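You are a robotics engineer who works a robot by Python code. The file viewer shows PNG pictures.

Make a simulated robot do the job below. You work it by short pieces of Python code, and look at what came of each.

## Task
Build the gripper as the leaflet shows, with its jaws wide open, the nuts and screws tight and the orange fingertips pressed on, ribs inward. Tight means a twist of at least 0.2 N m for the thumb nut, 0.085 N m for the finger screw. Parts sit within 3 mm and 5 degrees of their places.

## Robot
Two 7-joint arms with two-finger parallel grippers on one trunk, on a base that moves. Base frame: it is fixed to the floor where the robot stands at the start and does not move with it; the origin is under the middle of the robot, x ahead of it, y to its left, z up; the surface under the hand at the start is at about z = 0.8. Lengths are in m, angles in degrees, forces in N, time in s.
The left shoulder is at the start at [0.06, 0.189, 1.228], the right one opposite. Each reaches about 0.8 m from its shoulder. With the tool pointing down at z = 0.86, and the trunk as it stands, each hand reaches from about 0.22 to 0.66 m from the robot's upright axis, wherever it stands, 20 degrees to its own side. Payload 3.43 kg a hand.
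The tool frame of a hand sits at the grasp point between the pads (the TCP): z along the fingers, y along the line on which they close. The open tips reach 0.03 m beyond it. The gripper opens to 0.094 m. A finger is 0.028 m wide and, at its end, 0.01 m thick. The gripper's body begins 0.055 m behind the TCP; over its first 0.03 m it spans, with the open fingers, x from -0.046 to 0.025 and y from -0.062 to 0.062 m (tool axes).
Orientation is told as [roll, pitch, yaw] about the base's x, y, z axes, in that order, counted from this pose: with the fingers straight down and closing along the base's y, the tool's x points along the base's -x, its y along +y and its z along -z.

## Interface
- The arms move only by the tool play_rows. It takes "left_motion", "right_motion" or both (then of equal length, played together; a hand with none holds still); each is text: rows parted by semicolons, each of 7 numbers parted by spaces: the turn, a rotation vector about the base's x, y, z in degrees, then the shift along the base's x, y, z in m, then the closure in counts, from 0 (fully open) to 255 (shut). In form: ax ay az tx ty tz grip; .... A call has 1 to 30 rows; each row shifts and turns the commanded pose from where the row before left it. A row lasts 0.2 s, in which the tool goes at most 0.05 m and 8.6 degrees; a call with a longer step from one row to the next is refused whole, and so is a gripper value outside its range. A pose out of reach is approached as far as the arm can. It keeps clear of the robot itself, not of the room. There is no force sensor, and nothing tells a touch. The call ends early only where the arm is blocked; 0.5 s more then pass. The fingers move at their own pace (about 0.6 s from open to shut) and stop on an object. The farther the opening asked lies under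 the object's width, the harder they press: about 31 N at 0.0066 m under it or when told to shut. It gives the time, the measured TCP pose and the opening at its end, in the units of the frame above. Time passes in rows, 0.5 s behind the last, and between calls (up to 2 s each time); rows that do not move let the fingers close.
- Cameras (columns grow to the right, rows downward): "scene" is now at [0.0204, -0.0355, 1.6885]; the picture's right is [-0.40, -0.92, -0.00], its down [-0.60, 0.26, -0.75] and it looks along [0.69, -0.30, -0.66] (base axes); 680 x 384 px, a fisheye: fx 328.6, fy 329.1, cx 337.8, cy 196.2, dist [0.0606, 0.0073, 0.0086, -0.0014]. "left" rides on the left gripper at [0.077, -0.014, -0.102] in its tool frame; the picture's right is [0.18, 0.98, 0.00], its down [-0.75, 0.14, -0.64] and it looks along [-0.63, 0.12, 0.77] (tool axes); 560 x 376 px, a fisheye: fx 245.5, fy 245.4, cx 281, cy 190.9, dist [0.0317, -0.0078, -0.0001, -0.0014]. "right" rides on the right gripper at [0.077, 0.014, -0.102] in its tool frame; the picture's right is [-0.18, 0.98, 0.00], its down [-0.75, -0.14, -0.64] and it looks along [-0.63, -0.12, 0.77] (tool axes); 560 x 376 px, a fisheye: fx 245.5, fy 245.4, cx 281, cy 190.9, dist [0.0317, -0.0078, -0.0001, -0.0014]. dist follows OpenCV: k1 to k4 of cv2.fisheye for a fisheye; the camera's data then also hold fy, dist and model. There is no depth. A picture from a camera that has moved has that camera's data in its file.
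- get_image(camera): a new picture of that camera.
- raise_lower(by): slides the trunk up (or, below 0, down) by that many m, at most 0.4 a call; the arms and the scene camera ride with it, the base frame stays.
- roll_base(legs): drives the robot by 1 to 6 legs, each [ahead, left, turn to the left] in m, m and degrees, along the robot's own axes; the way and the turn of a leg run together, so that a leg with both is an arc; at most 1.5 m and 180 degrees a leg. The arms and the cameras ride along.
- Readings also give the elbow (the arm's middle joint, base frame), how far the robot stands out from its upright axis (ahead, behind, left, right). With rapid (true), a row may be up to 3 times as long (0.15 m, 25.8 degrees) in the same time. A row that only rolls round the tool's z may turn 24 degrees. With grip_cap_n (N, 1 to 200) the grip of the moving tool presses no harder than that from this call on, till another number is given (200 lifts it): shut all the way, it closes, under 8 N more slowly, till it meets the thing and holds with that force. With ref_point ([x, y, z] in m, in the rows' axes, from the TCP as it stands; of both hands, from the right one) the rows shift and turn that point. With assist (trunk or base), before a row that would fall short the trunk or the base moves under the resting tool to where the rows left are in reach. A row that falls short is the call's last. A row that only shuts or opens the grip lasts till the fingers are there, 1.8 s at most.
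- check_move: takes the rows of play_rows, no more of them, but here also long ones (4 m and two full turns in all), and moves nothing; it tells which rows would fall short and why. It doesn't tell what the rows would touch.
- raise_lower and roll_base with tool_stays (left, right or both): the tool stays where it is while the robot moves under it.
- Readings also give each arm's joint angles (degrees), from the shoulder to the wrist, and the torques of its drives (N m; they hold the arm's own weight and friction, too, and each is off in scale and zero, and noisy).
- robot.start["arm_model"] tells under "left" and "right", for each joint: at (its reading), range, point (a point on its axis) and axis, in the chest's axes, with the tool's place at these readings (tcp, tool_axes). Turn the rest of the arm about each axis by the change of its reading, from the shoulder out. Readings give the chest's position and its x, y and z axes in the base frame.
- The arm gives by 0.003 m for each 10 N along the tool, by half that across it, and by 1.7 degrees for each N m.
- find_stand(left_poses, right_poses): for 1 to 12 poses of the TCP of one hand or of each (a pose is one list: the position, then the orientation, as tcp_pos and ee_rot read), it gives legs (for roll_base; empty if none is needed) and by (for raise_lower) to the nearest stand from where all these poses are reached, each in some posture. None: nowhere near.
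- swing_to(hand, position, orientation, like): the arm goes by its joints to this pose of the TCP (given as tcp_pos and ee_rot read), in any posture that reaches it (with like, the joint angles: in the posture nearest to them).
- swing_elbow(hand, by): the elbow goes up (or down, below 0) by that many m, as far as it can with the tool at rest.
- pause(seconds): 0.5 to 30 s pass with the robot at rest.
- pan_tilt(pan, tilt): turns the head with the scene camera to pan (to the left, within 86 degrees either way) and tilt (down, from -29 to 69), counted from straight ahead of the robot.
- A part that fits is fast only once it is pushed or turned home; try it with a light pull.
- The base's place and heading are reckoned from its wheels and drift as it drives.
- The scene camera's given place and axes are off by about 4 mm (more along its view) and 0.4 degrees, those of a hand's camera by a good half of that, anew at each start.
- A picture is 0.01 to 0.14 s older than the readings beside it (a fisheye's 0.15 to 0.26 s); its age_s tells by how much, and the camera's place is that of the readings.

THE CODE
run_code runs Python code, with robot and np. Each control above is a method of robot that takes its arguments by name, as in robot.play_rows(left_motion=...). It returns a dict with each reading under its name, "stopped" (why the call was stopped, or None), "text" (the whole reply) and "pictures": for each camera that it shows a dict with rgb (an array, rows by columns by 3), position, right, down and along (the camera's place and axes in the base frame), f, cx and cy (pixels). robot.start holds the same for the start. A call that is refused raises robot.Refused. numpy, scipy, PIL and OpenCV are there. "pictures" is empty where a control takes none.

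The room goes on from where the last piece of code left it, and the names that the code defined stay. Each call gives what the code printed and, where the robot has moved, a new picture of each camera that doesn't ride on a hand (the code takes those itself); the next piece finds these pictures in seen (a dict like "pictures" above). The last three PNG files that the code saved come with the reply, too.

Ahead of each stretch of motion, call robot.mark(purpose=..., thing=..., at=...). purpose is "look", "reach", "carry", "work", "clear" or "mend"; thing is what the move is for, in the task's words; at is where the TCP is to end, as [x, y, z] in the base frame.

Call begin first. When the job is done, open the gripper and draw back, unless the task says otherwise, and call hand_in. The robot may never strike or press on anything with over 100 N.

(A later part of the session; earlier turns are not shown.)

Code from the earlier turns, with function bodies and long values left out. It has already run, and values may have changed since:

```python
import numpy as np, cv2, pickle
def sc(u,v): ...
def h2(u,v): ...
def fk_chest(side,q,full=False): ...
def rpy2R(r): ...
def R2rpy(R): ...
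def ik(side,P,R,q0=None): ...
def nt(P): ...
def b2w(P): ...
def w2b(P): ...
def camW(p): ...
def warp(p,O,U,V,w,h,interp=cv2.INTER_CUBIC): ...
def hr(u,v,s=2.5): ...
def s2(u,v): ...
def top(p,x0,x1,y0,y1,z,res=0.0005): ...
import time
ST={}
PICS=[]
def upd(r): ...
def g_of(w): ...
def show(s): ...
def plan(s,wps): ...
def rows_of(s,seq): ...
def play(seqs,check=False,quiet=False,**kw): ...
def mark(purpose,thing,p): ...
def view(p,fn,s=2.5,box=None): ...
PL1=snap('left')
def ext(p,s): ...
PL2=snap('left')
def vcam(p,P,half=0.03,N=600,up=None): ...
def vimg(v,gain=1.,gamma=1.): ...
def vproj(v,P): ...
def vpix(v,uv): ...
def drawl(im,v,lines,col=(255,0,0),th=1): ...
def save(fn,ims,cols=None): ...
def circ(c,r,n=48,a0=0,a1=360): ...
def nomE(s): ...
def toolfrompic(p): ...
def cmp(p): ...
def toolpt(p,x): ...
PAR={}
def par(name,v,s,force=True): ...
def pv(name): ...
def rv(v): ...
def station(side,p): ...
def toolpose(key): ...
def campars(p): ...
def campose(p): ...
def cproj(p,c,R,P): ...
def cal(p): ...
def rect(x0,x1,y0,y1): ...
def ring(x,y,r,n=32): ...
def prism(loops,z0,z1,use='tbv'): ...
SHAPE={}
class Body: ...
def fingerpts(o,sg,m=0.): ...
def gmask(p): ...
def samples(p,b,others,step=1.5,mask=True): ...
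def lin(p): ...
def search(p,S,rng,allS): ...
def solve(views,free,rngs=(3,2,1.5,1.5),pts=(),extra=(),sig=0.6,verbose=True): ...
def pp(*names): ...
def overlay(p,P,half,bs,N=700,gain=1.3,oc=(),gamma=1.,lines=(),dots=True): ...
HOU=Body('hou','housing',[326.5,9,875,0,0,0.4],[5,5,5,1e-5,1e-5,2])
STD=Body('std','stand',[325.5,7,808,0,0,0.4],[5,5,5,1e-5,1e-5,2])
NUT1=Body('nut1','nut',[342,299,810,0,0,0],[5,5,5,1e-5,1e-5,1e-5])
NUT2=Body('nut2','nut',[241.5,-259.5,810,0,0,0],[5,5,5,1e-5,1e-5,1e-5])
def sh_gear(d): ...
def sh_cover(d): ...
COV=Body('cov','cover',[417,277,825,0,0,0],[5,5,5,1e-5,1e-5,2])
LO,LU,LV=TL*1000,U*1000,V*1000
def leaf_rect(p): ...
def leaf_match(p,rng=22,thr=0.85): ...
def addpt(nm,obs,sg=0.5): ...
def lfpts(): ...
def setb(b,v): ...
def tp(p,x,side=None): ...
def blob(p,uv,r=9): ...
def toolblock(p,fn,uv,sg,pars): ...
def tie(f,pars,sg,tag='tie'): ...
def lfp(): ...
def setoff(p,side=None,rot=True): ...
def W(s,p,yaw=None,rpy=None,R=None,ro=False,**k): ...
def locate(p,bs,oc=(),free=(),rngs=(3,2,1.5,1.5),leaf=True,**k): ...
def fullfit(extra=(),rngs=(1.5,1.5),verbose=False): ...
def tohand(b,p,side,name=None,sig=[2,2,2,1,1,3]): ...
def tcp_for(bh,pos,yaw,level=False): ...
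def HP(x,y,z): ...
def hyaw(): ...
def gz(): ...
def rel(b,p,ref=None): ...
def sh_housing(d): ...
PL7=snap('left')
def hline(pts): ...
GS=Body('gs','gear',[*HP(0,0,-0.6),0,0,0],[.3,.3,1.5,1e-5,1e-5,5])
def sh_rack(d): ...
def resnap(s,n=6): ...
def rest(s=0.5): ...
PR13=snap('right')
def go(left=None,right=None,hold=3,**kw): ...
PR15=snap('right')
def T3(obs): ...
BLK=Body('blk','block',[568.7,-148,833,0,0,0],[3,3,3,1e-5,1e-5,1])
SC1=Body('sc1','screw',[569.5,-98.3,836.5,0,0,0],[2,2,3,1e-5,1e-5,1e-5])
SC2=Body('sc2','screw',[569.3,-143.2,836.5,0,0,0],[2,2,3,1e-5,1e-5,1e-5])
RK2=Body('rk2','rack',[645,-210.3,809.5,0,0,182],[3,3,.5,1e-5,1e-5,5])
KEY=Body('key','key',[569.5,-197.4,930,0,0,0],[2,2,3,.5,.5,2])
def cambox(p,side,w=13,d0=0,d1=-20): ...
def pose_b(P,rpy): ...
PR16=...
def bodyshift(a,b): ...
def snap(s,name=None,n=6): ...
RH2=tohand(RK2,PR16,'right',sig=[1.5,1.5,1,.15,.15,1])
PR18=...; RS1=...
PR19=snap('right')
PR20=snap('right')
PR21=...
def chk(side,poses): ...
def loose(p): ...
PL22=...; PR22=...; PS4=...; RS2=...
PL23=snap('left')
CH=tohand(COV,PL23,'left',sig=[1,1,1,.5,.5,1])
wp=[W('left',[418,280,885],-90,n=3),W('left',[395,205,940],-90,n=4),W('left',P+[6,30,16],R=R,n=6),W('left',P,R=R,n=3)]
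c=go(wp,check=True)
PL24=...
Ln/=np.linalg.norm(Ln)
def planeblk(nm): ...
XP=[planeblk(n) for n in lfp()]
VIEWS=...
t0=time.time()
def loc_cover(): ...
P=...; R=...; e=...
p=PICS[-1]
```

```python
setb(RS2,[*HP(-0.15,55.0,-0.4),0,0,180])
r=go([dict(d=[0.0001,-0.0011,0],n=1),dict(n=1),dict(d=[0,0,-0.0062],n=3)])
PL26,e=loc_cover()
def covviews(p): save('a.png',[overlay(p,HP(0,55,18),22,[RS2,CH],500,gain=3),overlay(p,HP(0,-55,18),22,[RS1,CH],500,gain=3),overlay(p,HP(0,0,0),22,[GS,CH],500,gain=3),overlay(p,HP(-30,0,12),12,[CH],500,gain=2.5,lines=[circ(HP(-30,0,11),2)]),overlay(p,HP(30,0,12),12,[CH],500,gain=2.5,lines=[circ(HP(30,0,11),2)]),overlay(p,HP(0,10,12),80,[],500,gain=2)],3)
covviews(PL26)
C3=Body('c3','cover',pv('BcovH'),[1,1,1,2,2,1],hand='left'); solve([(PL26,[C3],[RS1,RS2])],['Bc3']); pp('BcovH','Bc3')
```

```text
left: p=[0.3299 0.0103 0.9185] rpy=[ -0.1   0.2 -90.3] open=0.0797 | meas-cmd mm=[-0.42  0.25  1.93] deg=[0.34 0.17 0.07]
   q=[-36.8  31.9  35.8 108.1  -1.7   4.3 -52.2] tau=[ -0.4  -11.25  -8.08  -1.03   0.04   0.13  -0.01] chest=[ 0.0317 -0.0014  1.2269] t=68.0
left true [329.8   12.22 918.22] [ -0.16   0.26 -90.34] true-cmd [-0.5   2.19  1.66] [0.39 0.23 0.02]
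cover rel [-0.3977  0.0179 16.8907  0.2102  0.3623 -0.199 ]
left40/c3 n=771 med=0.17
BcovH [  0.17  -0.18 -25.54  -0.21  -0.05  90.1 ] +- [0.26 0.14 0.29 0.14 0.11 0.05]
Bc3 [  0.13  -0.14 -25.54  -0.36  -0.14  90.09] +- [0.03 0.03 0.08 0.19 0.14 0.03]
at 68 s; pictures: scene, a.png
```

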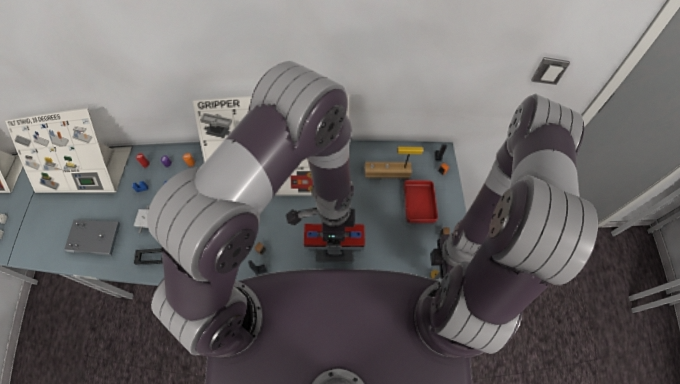

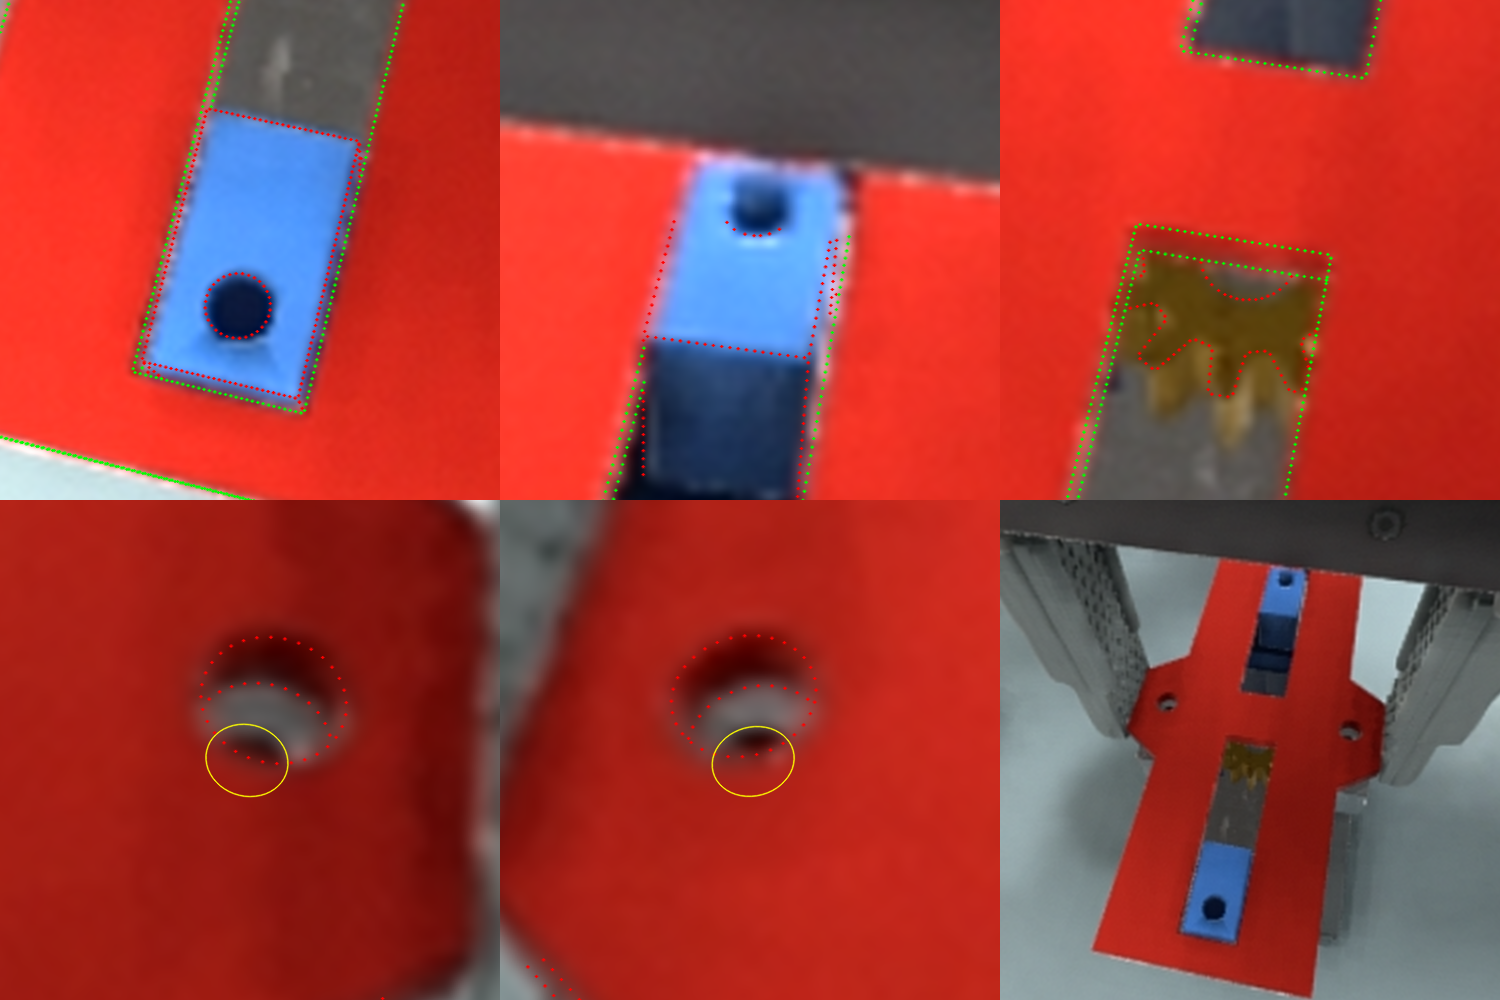

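```python
mark('carry','cover onto the housing',tcp_for(CH,HP(0,0,4.2),hyaw())[0]/1000)
r=go([dict(d=[0.0004,0,-0.0015],n=1),dict(d=[0,0,-0.0112],n=4)])
PL27,e=loc_cover(); covviews(PL27)
solve([(PL27,[C3],[RS1,RS2])],['Bc3']); pp('BcovH','Bc3'); print(rel(C3,PL27))
```

```text
left: p=[0.3308 0.0113 0.9074] rpy=[ -0.3   0.2 -90.3] open=0.0797 | meas-cmd mm=[0.14 1.28 3.53] deg=[0.34 0.37 0.07]
   q=[-36.7  34.3  35.4 107.1   1.8   3.5 -55.8] tau=[-0.99 -8.33 -5.57 -0.53 -0.04  0.01 -0.01] chest=[ 0.0316 -0.001   1.227 ] t=69.7
left true [330.55  11.99 908.32] [ -0.45   0.24 -90.35] true-cmd [-0.16  1.96  4.45] [0.38 0.52 0.02]
cover rel [ 0.2136 -0.2164  6.9893  0.1985  0.6605 -0.2047]
left41/c3 n=742 med=0.20
BcovH [  0.17  -0.18 -25.54  -0.21  -0.05  90.1 ] +- [0.26 0.14 0.29 0.14 0.11 0.05]
Bc3 [  0.05  -0.13 -25.4   -0.53  -0.12  90.05] +- [0.03 0.03 0.09 0.19 0.14 0.04]
[ 0.2643 -0.0993  7.1273  0.1317  0.9845 -0.2549]
at 70 s; pictures: scene, a.png
```

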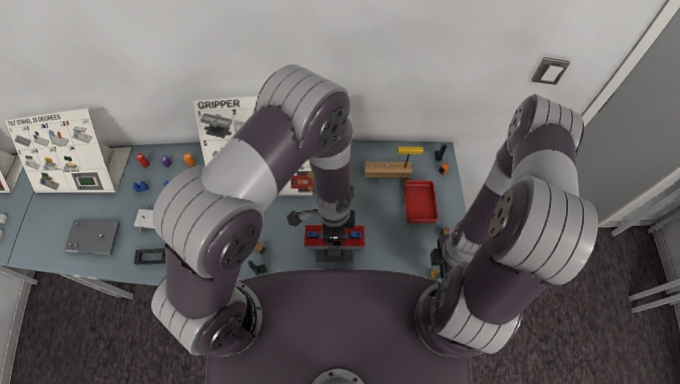

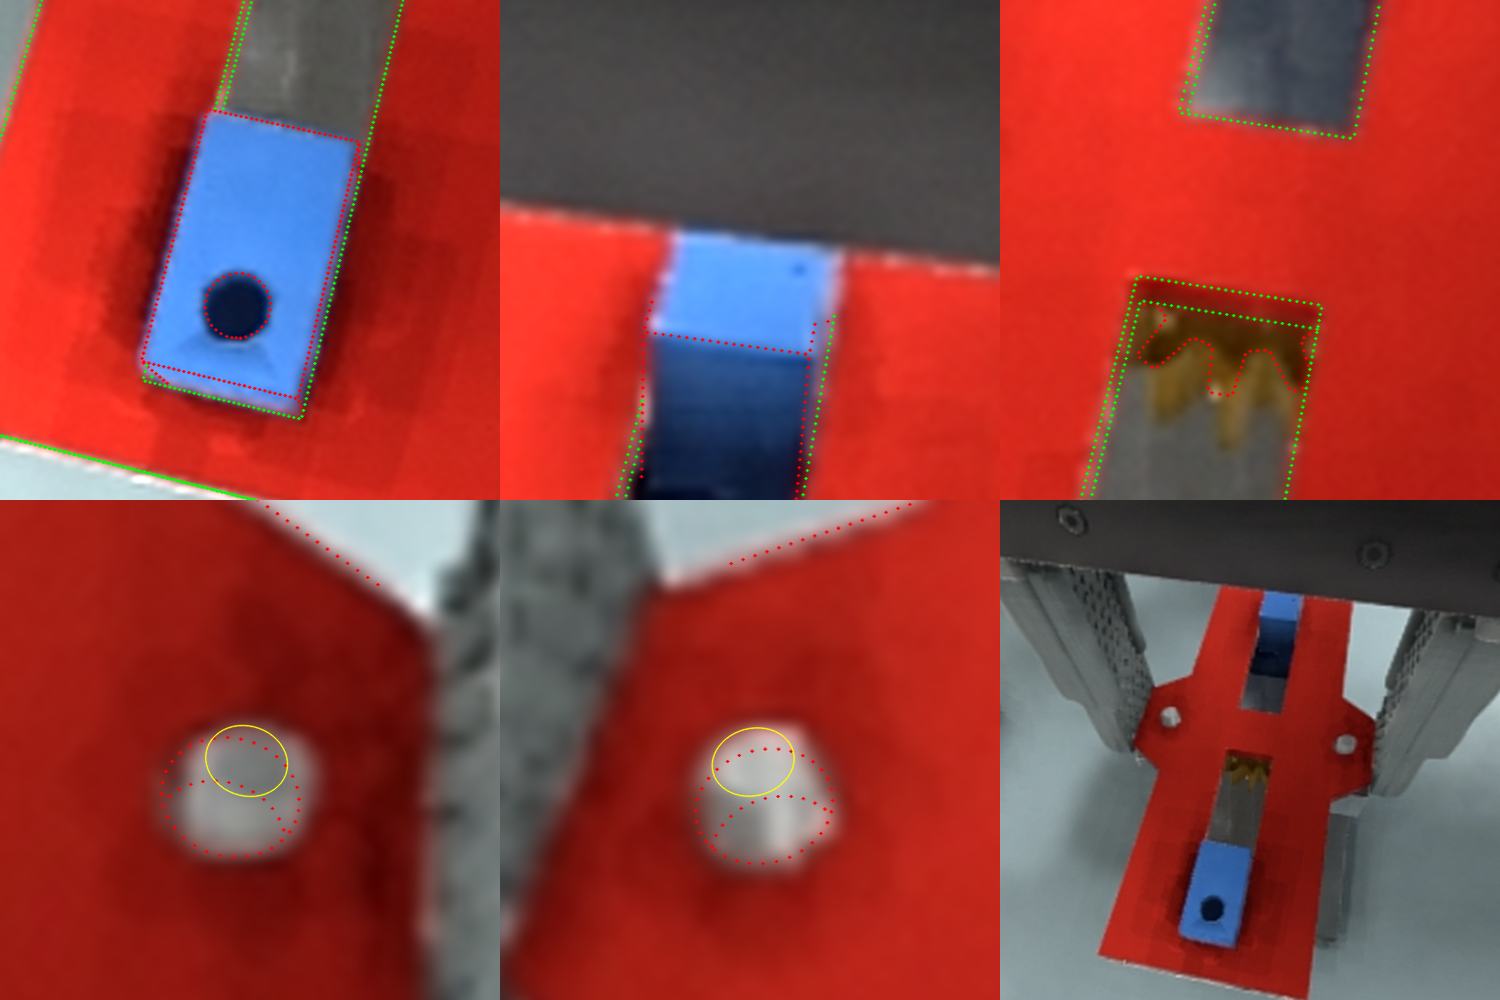

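```python
r=go([dict(d=[0,0,0.002],n=1),dict(g=g_of(0.09),n=1)])
PL28=snap('left'); loose(PL28)
CS=Body('cs','cover',[*HP(0,0,5.5),0,0,0],[1,1,3,1.5,1.5,.5])
k=station('left',PL28)
locate(PL28,[HOU,RS1,RS2,GS,BLK,CS],[STD],free=['Bcs'],rngs=(3,2,1.5,1.2,1.2)); setoff(PL28); print(rel(CS,PL28)); pp('Bcs')
p=PL28
save('a.png',[overlay(p,HP(0,55,18),22,[RS2,CS],500,gain=3),overlay(p,HP(-35,0,3),22,[],500,gain=2.5),overlay(p,HP(35,0,3),22,[],500,gain=2.5),overlay(p,HP(0,10,12),80,[HOU,CS],500,gain=2),overlay(p,HP(-35,0,3),22,[HOU,CS],500,gain=2.5),overlay(p,HP(35,0,3),22,[HOU,CS],500,gain=2.5)],3)
```

```text
left: p=[0.3303 0.01   0.9084] rpy=[  0.2   0.2 -90.2] open=0.0896 | meas-cmd mm=[-0.36  0.02  2.53] deg=[ 0.33 -0.13  0.17]
   q=[-36.9  33.4  37.  106.4  -3.9   3.2 -49.8] tau=[ -0.51 -11.16  -7.52  -1.05   0.03   0.1   -0.04] chest=[ 0.0317 -0.0014  1.2269] t=71.0
left42/hou n=133 med=0.19 | left42/rs1 n=56 med=0.36 | left42/rs2 n=135 med=0.33 | left42/gs n=34 med=0.43 | left42/blk n=51 med=0.17 | left42/cs n=762 med=0.18 | left42/pts n=6 med=0.18
left true [330.16  12.08 907.81] [  0.04   0.26 -90.3 ] true-cmd [-0.55  2.04  1.94] [0.39 0.03 0.07]
[ 0.1422 -0.0677  5.7206  0.0275  0.172  -0.1465]
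Bcs [330.09  12.08 881.51   0.03   0.17  -0.19] +- [0.06 0.05 0.16 0.15 0.19 0.05]
at 71 s; pictures: scene, a.png
```

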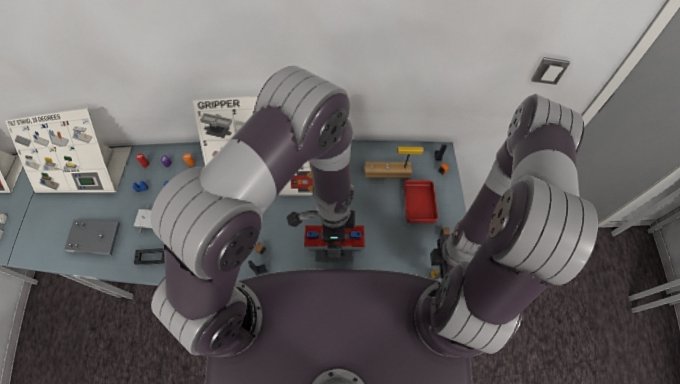

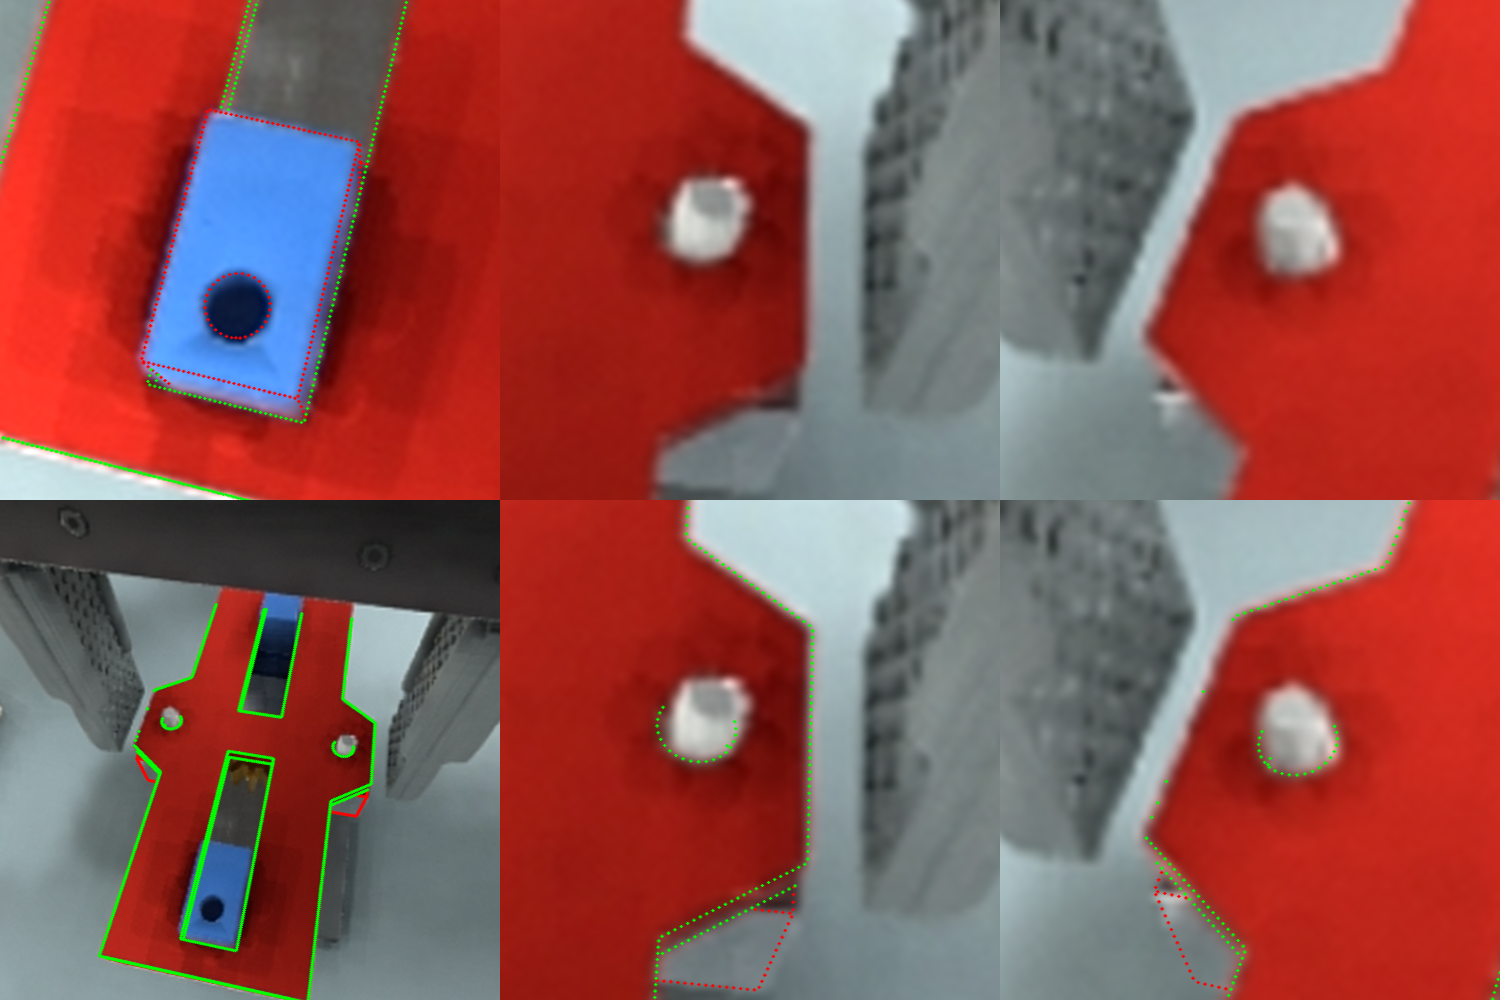

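```python
n1=pv('Bnut1').copy(); n2=pv('Bnut2').copy()
Lw=[dict(d=[0,0,0.04],n=3),W('left',[345,130,955],-40,g=g_of(0.06),n=7),W('left',[342,280,915],35,g=g_of(0.04),n=11)]
Rw=[dict(n=15),W('right',[n2[0],n2[1],850],90,ro=True,g=g_of(0.038),n=4)]
c=go(Lw,Rw,check=True)
if 'every row' in c['text']:
    mark('reach','thumb nut',[n2[0]/1000,n2[1]/1000,0.85])
    r=go(Lw,Rw)
    PL29=snap('left');PR29=snap('right'); loose(PL29);loose(PR29)
    locate(PR29,[NUT2,BLK,KEY]); setoff(PR29)
    locate(PL29,[NUT1,HOU,STD],[CS]); setoff(PL29)
    view(PL29,'b.png')
    save('a.png',[overlay(PR29,n2[:3]-[0,0,5],22,[NUT2],700),overlay(PR29,n2[:3]-[0,0,5],22,[],700)])
```

```text
every row is in reach
left: p=[0.3427 0.279  0.9136] rpy=[ 0.   0.3 35.4] open=0.0400 | meas-cmd mm=[0.2  1.02 0.54] deg=[-0.17  0.25  0.4 ]
   q=[ 19.5  28.   34.8 116.7   7.4   0.8   8.2] tau=[  0.04 -10.66  -7.1   -0.4    0.02   0.15  -0.09] chest=[ 0.032  -0.002   1.2066] t=77.1
right: p=[ 0.2448 -0.2585  0.8502] rpy=[ 0.3  0.3 89.9] open=0.0383 | meas-cmd mm=[-1.21  1.91 -0.06] deg=[ 0.19  0.15 -0.15]
   q=[  24.3   26.4   61.3  113.     1.   -20.7 -114.8] tau=[-0.01 -7.16 -3.88  0.61  0.01  0.09  0.12] chest=[ 0.032  -0.002   1.2066] t=77.1
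right44/nut2 n=121 med=0.27 | right44/blk n=167 med=0.23 | right44/key n=57 med=0.06
right true [ 245.2  -258.94  850.58] [ 0.23  0.35 89.99] true-cmd [-0.81  1.42  0.32] [ 0.14  0.08 -0.06]
left43/nut1 n=114 med=0.14 | left43/pts n=10 med=0.07
left true [341.96 280.31 913.88] [-0.02  0.34 35.34] true-cmd [-0.59  2.36  0.82] [-0.21  0.26  0.34]
at 77 s; pictures: scene, b.png, a.png
```

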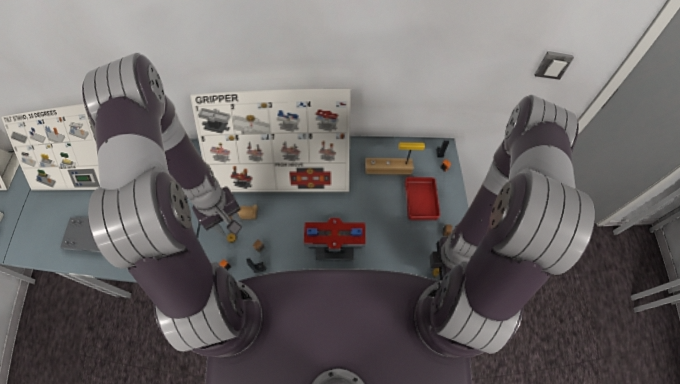

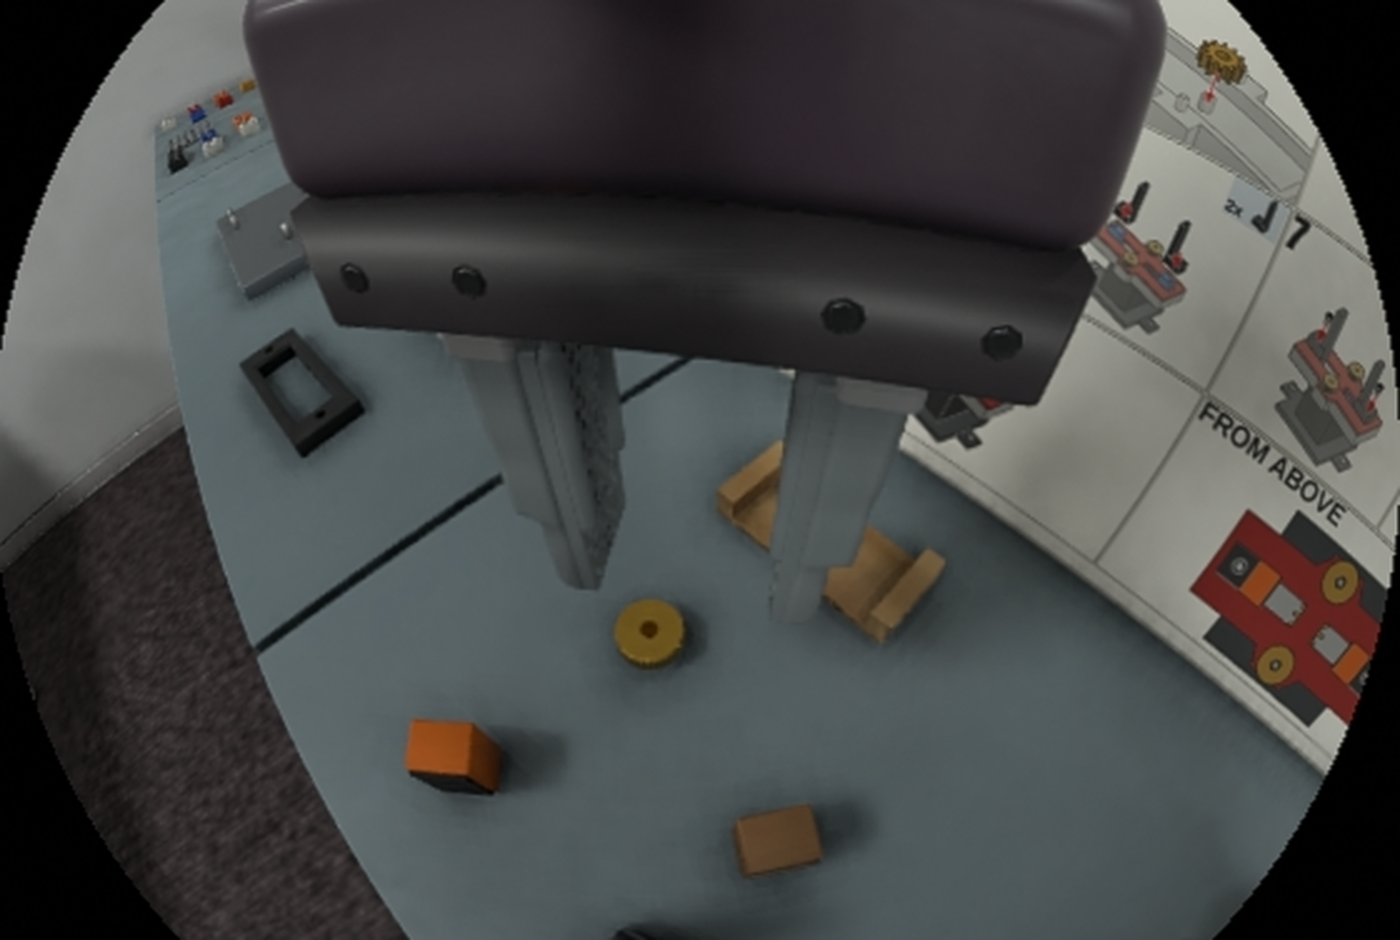

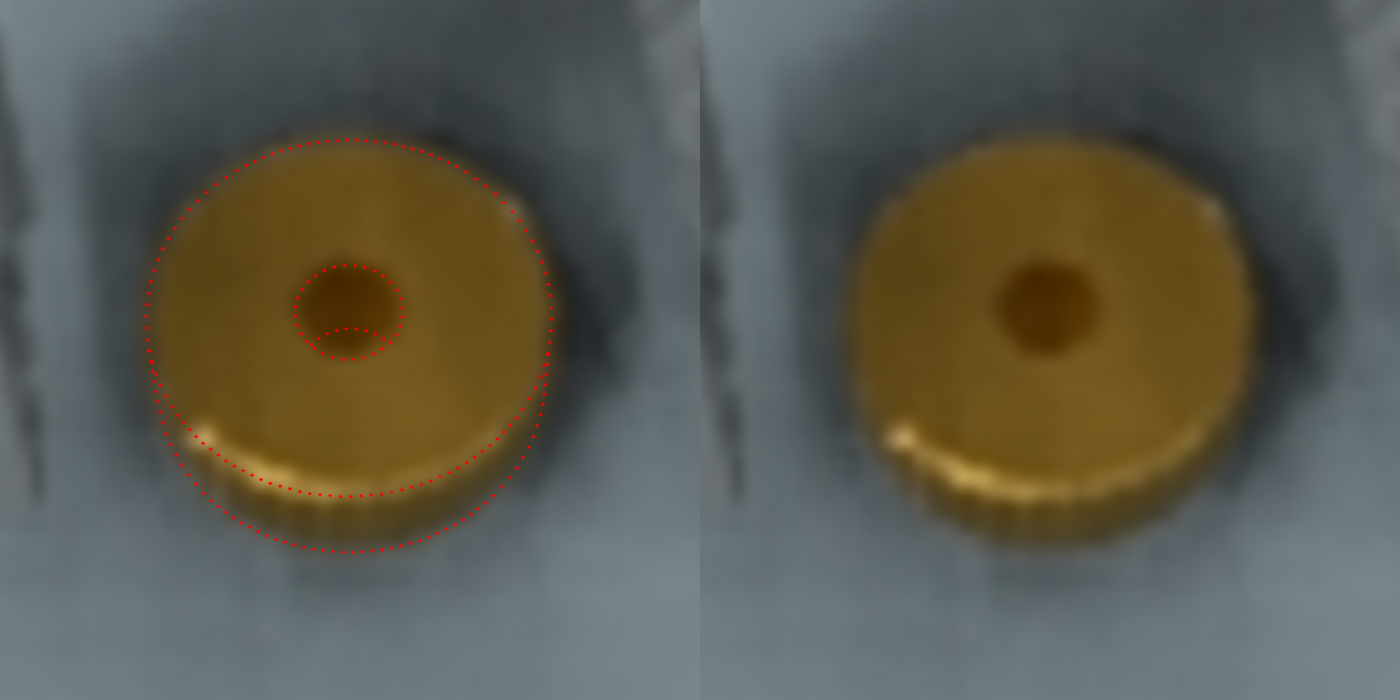

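```python
def _edges(s,p,c):
    t,R=s.pose(p); cl=(c-t)@R; E=[];o=0
    for pr in s.prisms():
        for li,L in enumerate(pr['loops']):
            use=pr['use'] if isinstance(pr['use'],str) else pr['use'][li]
            n=len(L); d=np.roll(L,-1,0)-L; nr=np.c_[d[:,1],-d[:,0]]; nr/=np.linalg.norm(nr,axis=1)[:,None]+1e-9
            f=((cl[:2]-L)*nr).sum(1)>0
            for i in range(n):
                j=(i+1)%n
                if 't' in use or ('T' in use and not f[i]): E.append((o+i,o+j))
                if 'b' in use: E.append((o+n+i,o+n+j))
                if ('v' in use and (f[i]!=f[i-1] or nr[i]@nr[i-1]<0.7)) or ('s' in use and f[i]!=f[i-1]): E.append((o+i,o+n+i))
            o+=2*n
    return np.array(E)
Body.edges=_edges
SHAPE['nut']=lambda d:[prism(ring(0,0,d[0]),-d[2],-d[3],'Tbv'),prism([ring(0,0,d[0]-2),ring(0,0,d[1],16)[::-1]],-d[3],0,['','t'])]
par('Dnut',[12.3,3.2,9,0.6],[1,1,2,.5])
for b in(NUT1,NUT2): PAR['B'+b.name]['v'][2]+=0.6
VIEWS+=[(PR29,[NUT2,BLK,KEY],[]),(PL29,[NUT1],[])]
fullfit(XP,rngs=(1.5,1.2)); pp('Dnut','Bnut1','Bnut2','Bhou'); setoff(PR29); setoff(PL29)
n2=pv('Bnut2').copy()
mark('reach','thumb nut',[n2[0]/1000,n2[1]/1000,0.832])
r=go(right=[W('right',[n2[0],n2[1],n2[2]+20.0],n=3),dict(n=1),dict(g=255,n=1)],hold=1,grip_cap_n=15)
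PR30=snap('right'); loose(PR30)
locate(PR30,[BLK,KEY,NUT2]); setoff(PR30)
NH=tohand(NUT2,PR30,'right',sig=[1,1,.3,.2,.2,1e-5]); pp('Bnut2H'); solve([(PR30,[NH],[])],['Bnut2H']); pp('Bnut2H')
save('a.png',[overlay(PR30,n2[:3]-[0,0,5],28,[NH],800)])
```

```text
Dnut [12.36  3.29  8.7   0.32] +- [0.04 0.04 0.14 0.11]
Bnut1 [338.9  300.3  811.91   0.     0.     0.  ] +- [0.3  0.32 0.29 0.   0.   0.  ]
Bnut2 [ 244.83 -259.04  811.93    0.      0.      0.  ] +- [0.3  0.32 0.29 0.   0.   0.  ]
Bhou [329.94  12.19 875.78   0.     0.    -0.04] +- [0.2  0.23 0.25 0.   0.   0.04]
right true [ 245.22 -258.98  850.68] [ 0.25  0.35 89.99] true-cmd [-0.79  1.38  0.42] [ 0.14  0.1  -0.07]
left true [341.88 280.33 913.92] [-0.03  0.33 35.36] true-cmd [-0.66  2.38  0.86] [-0.21  0.26  0.36]
right: p=[ 0.245  -0.2572  0.8326] rpy=[-0.1  0.3 89.8] open=0.0236 | meas-cmd mm=[-0.67  3.26  1.09] deg=[ 0.19 -0.25 -0.25]
   q=[  24.5   30.3   62.7  109.1    0.5  -22.4 -114.6] tau=[-0.12 -7.4  -3.61  0.65  0.02  0.07  0.12] chest=[ 0.032  -0.002   1.2066] t=79.3
right45/blk n=170 med=0.23 | right45/key n=38 med=0.07 | right45/nut2 n=62 med=0.17
right true [ 244.64 -258.81  831.84] [-0.1   0.29 89.94] true-cmd [-0.98  1.61  0.33] [ 0.2  -0.25 -0.1 ]
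Bnut2H [ -0.13  -0.16 -19.91   0.1   -0.29 -89.94] +- [1.  1.  0.3 0.2 0.2 0. ]
right45/nut2H n=62 med=0.16
Bnut2H [ -0.21  -0.15 -19.78   0.1   -0.32 -89.94] +- [0.18 0.14 0.27 0.2  0.2  0.  ]
at 79 s; pictures: scene, a.png
```

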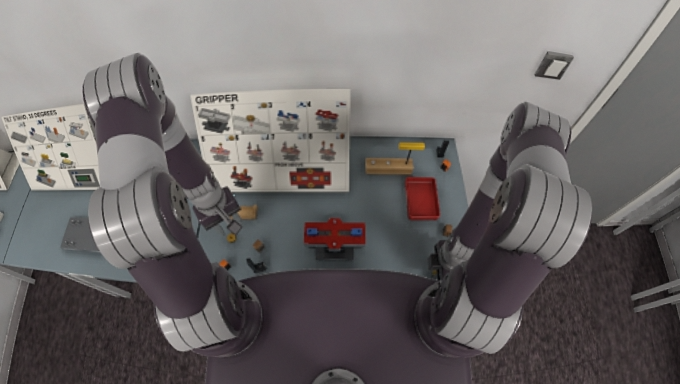

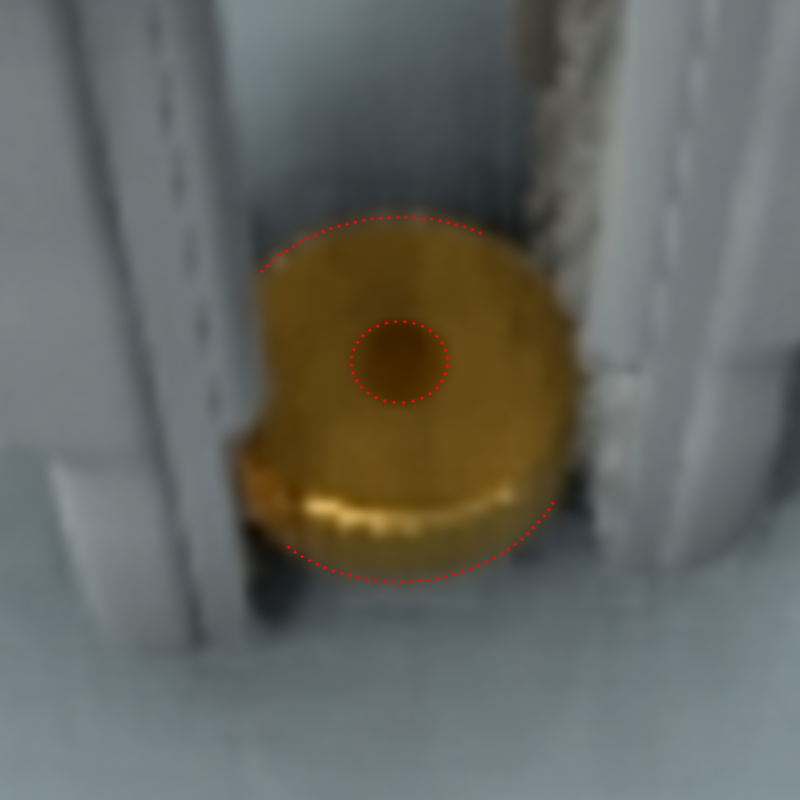

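```python
def nut_tcp(bh,pos,hy):
    return np.array(pos,float)-rv([0,0,hy])@pv('B'+bh.name)[:3]
P=nut_tcp(NH,HP(-30,0,28.5),205); print(P)
wp=[W('right',[250,-255,870],100,n=3),W('right',[285,-170,935],135,n=5),W('right',[300,-30,945],185,n=7),W('right',P,205,n=4)]
c=go(right=wp,check=True)
if 'every row' in c['text']:
    mark('carry','thumb nut onto the near stud',P/1000)
    r=go(right=wp); print(r['text'])
    PR31=snap('right'); loose(PR31)
    solve([(PR31,[NH],[])],['Bnut2H']); pp('Bnut2H')
    setb(CS,[*HP(0.1,0,5),0,0,-0.15]); PAR['Bcs']['s'][:]=[.5,.5,2,.2,.2,.3]
    locate(PR31,[HOU,STD,CS,RS1,RS2],[NH,GS],free=['Bcs']); setoff(PR31); print('nut',rel(NH,PR31),'cover',rel(CS,PR31))
    view(PR31,'b.png'); save('a.png',[overlay(PR31,HP(-5,0,5),75,[HOU,CS,RS1,RS2,NH],1200,gain=1.6)])
```

```text
[299.8213  11.9811 924.0672]
every row is in reach
right: p=[0.3003 0.0121 0.9236] rpy=[  -0.2   -0.2 -155. ] open=0.0236 | meas-cmd mm=[-0.55  1.78 -0.14] deg=[ 0.1   0.27 -0.  ]
   q=[ -43.5   49.1   -4.8  136.1  -35.7   -0.4 -125.5] tau=[ -0.23 -10.14  -4.91  -1.43   0.03   0.17   0.13] chest=[0.0319 0.0004 1.2074] t=84.6
time: 84.6
left_tcp_pos: [0.6696, -0.0869, 0.9132]
left_ee_rot: [-0.2, 0.4, -15.6]
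left_opening: 0.04
left_joint angles: [19.6, 27.7, 35.1, 116.6, 7.5, 0.9, 8.0]
left_joint torques: [-0.47, -9.73, -7.22, -0.69, 0.01, 0.08, -0.05]
left_elbow: [0.6348, -0.0672, 1.3892]
right_tcp_pos: [0.4337, -0.2231, 0.9236]
right_ee_rot: [-0.2, -0.2, 154.0]
right_opening: 0.0236
right_joint angles: [-43.5, 49.1, -4.8, 136.1, -35.7, -0.4, -125.5]
right_joint torques: [-0.23, -10.14, -4.91, -1.43, 0.03, 0.17, 0.13]
right_elbow: [0.4008, -0.2215, 1.401]
right joints allow a turn about the tool's z of: [330.0, -170.0]
trunk travel left (down, up): [-0.78, 0.21]
robot x, y, heading: [0.257, -0.0218, -50.8]
stands out: [0.373, 0.258, 0.333, 0.28]
chest position: [0.2557, -0.0219, 1.2074]
chest axes: [[0.6343, -0.7731, -0.0013], [0.7731, 0.6343, -0.0011], [0.0017, -0.0003, 1.0]]
head pan, tilt: [0.0, 62.0]
right46/nut2H n=55 med=0.18
Bnut2H [ -0.1   -0.16 -19.88   0.1   -0.29 -89.94] +- [0.22 0.2  0.28 0.2  0.2  0.  ]
right46/hou n=103 med=0.23 | right46/std n=112 med=0.45 | right46/cs n=839 med=0.26 | right46/rs1 n=142 med=0.33 | right46/rs2 n=157 med=0.28
right true [300.74  13.57 925.42] [  -0.23   -0.41 -154.8 ] true-cmd [-0.06  3.2   1.68] [0.04 0.47 0.2 ]
nut [-29.3428   1.5669  29.7577  -0.1799   0.6992 115.291 ] cover [ 0.6676 -0.1505  5.9923 -0.022   0.2245  0.1518]
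at 85 s; pictures: scene, b.png, a.png
```

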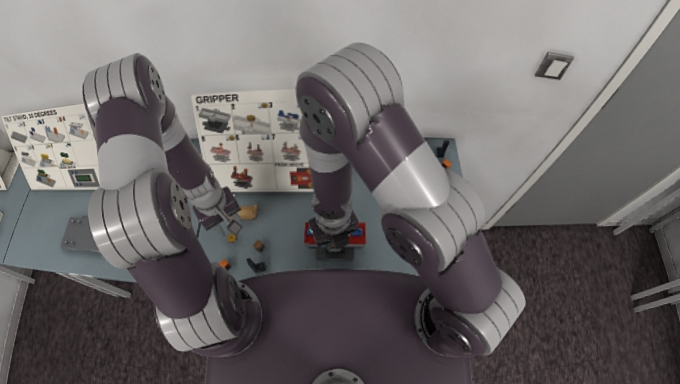

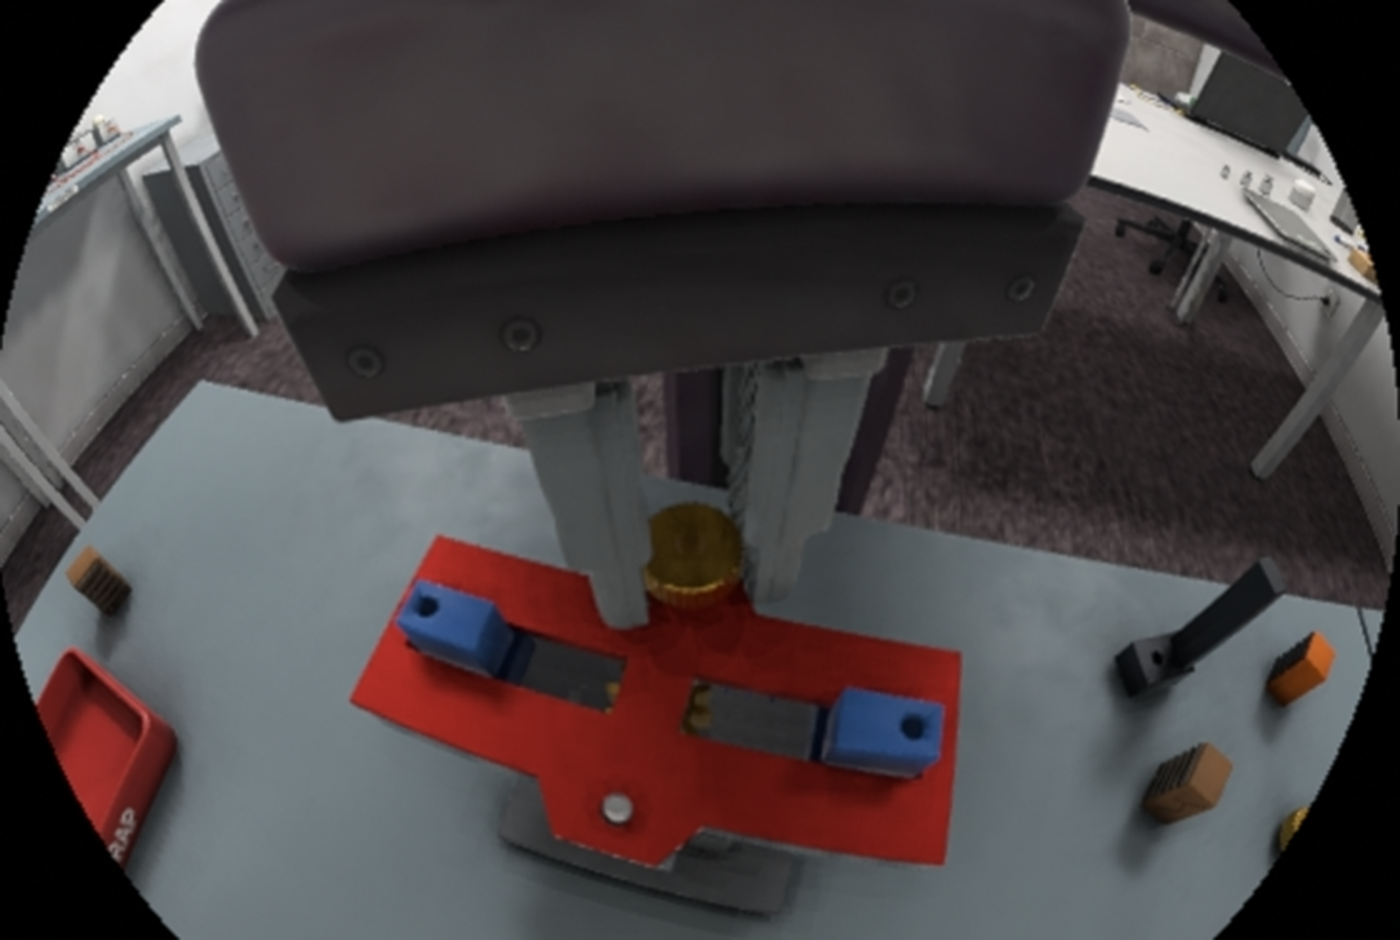

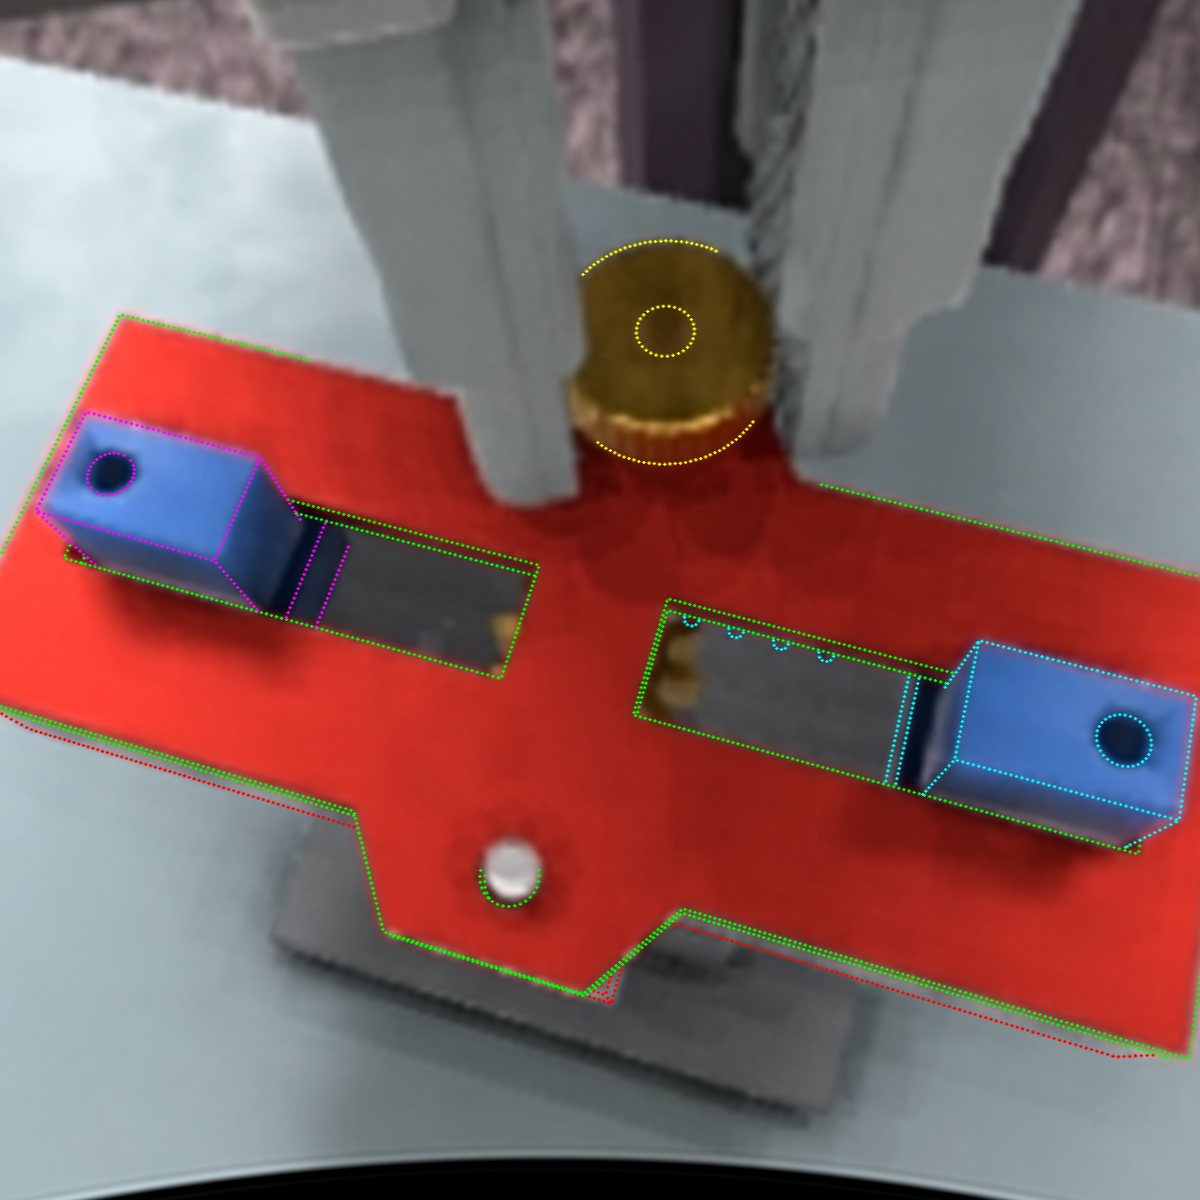

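```python
SHAPE['stud']=lambda d:[prism(ring(0,0,d[0],16),-4,0,'t')]; par('Dstud',[2.95],[.3])
STF=Body('stf','stud',[*HP(30,0,10),0,0,0],1e-5); STN=Body('stn','stud',[*HP(-30,0,10),0,0,0],1e-5)
def sh_post(d):
    px,py,ph,hy,hr_=pv('Drack')[:5]
    return [prism([rect(-px,px,-py,py),ring(0,hy,hr_,16)[::-1]],6.2,ph,['tv','t'])]
SHAPE['post']=sh_post; par('Dpost',[0],[1e-5])
PO1=Body('po1','post',pv('Brs1'),[.3,.5,.2,1e-5,1e-5,.3]); PO2=Body('po2','post',pv('Brs2'),[.3,.5,.2,1e-5,1e-5,.3])
def loc_top(s,held=(),bs=None,free=(),oc=(),verbose=False):
    p=snap(s); loose(p)
    locate(p,bs or [HOU,CS,PO1,PO2],list(held)+[STF,STN]+list(oc),free=free,rngs=(3,2,1.5,1.2),verbose=verbose); setoff(p); return p
solve([(PR31,[HOU,CS,PO1,PO2,STF],[NH])],[station('right',PR31),'Bcs','Bpo1','Bpo2'],rngs=(1.5,1.2,1.2)); setoff(PR31)
print('nut',rel(NH,PR31),'cover',rel(CS,PR31),rel(PO1,PR31),rel(PO2,PR31))
P=nut_tcp(NH,HP(-30,0,25.6),205)+[0,0,0]
e=rel(NH,PR31)
mark('carry','thumb nut onto the near stud',P/1000)
r=go(right=[dict(d=(np.array([-30,0,25.6])-e[:3])/1000,n=2)])
PR32=loc_top('right',[NH],[HOU,CS,PO1,PO2,STF]); print('nut',rel(NH,PR32))
save('a.png',[overlay(PR32,HP(0,0,10),50,[HOU,CS,PO1,PO2,NH,STF],900,gain=1.6)])
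```

```text
right46/hou n=103 med=0.14 | right46/cs n=836 med=0.26 | right46/po1 n=106 med=0.29 | right46/po2 n=112 med=0.22 | right46/stf n=9 med=0.59
right true [300.49  13.37 925.01] [  -0.14   -0.17 -154.92] true-cmd [-0.32  3.    1.27] [0.05 0.21 0.08]
nut [-29.5022   1.3721  29.3463  -0.1598   0.434  115.1701] cover [ 0.6122 -0.3878  5.6928 -0.0306  0.0891  0.0436] [ -0.1195 -54.4555  -0.2903   0.       0.      -0.2675] [  -0.0824   55.1661   -0.3355    0.        0.     -179.8812]
right: p=[0.2995 0.0109 0.9203] rpy=[  -0.3   -0.5 -154.9] open=0.0236 | meas-cmd mm=[-0.77  1.94  0.31] deg=[0.06 0.58 0.1 ]
   q=[ -43.3   48.8   -2.6  134.7  -35.2   -0.7 -126.1] tau=[  0.14 -10.94  -4.85  -0.98  -0.03   0.17   0.11] chest=[0.0319 0.0007 1.2074] t=85.7
right true [300.24  11.74 920.99] [  -0.22   -0.49 -155.01] true-cmd [-0.07  2.74  1.  ] [-0.01  0.54 -0.01]
nut [-29.868   -0.2861  25.3261  -0.2224   0.7617 115.0835]
at 86 s; pictures: scene, a.png
```

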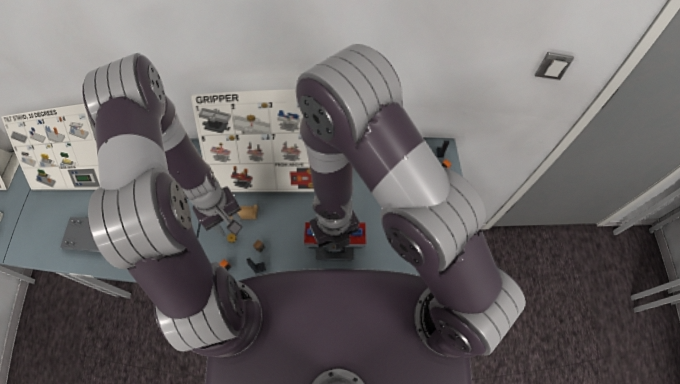

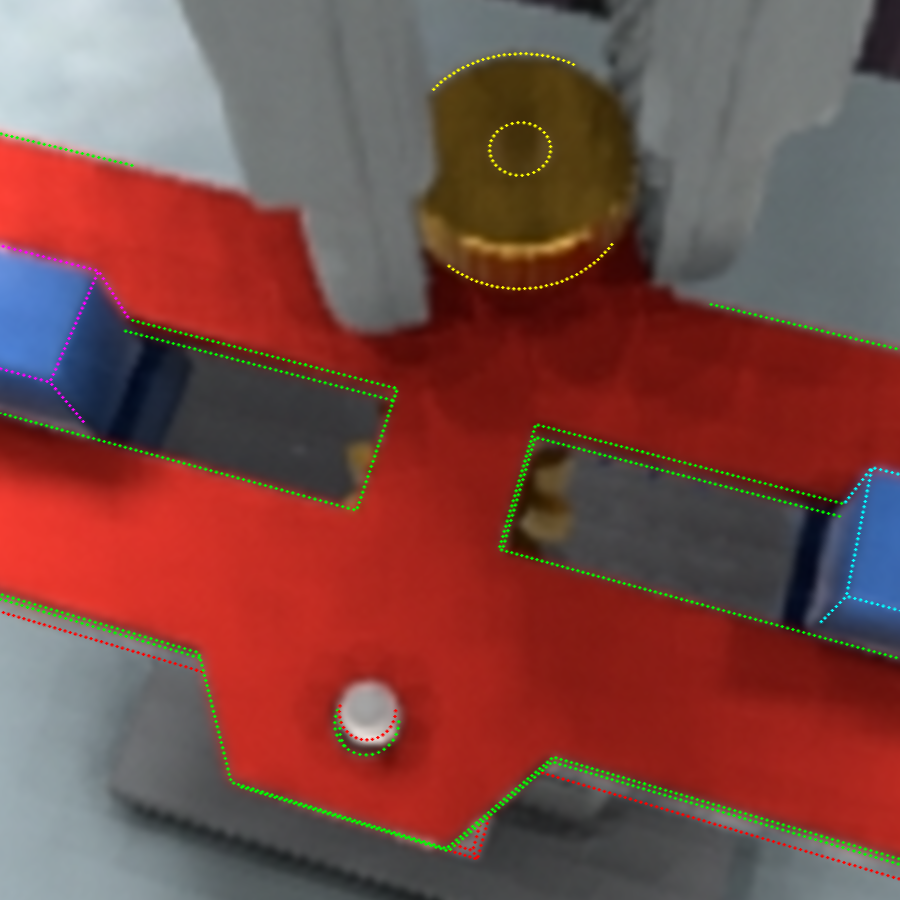

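```python
def jac(side,q=None):
    q=ST[side]['q'] if q is None else q; P,T,pts,axs=fk_chest(side,q,True); cR=ST['chest'][1]
    return np.vstack([cR@np.cross(axs,P-pts).T,cR@axs.T])
mark('work','thumb nut onto the near stud',P/1000)
tau0=ST['right']['tau'].copy()
r=go(right=[dict(d=[0,0.00025,-0.003],n=3)])
PR33=loc_top('right',[NH],[HOU,CS,PO1,PO2,STF]); print('nut',rel(NH,PR33))
N3=Body('n3','nut',pv('Bnut2H'),[1,.5,1,1,3,1e-5],hand='right'); solve([(PR33,[N3],[])],['Bn3']); pp('Bn3')
print('dtau',ST['right']['tau']-tau0,'per N up',-jac('right')[2])
```

```text
right: p=[0.2996 0.0128 0.9188] rpy=[  -0.3   -0.5 -154.9] open=0.0236 | meas-cmd mm=[-0.68  3.54  1.81] deg=[0.06 0.58 0.1 ]
   q=[ -43.3   48.6   -1.6  134.   -35.    -0.7 -126.3] tau=[ 0.   -8.43 -4.05 -0.66  0.    0.1   0.14] chest=[0.0315 0.0005 1.2075] t=87.0
right true [300.17  12.21 919.7 ] [  -0.22   -0.49 -154.98] true-cmd [-0.14  2.96  2.71] [-0.01  0.54  0.02]
nut [-29.9393   0.1852  24.0335  -0.2207   0.7638 115.1162]
right48/n3 n=50 med=0.14
Bn3 [ -0.08  -0.15 -20.02   0.12   0.73 -89.94] +- [0.42 0.2  0.75 0.95 2.09 0.  ]
dtau [-0.14  2.51  0.8   0.32  0.03 -0.07  0.03] per N up [-0.0005  0.2869  0.1677  0.0279  0.     -0.0008 -0.    ]
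at 87 s; pictures: scene
```

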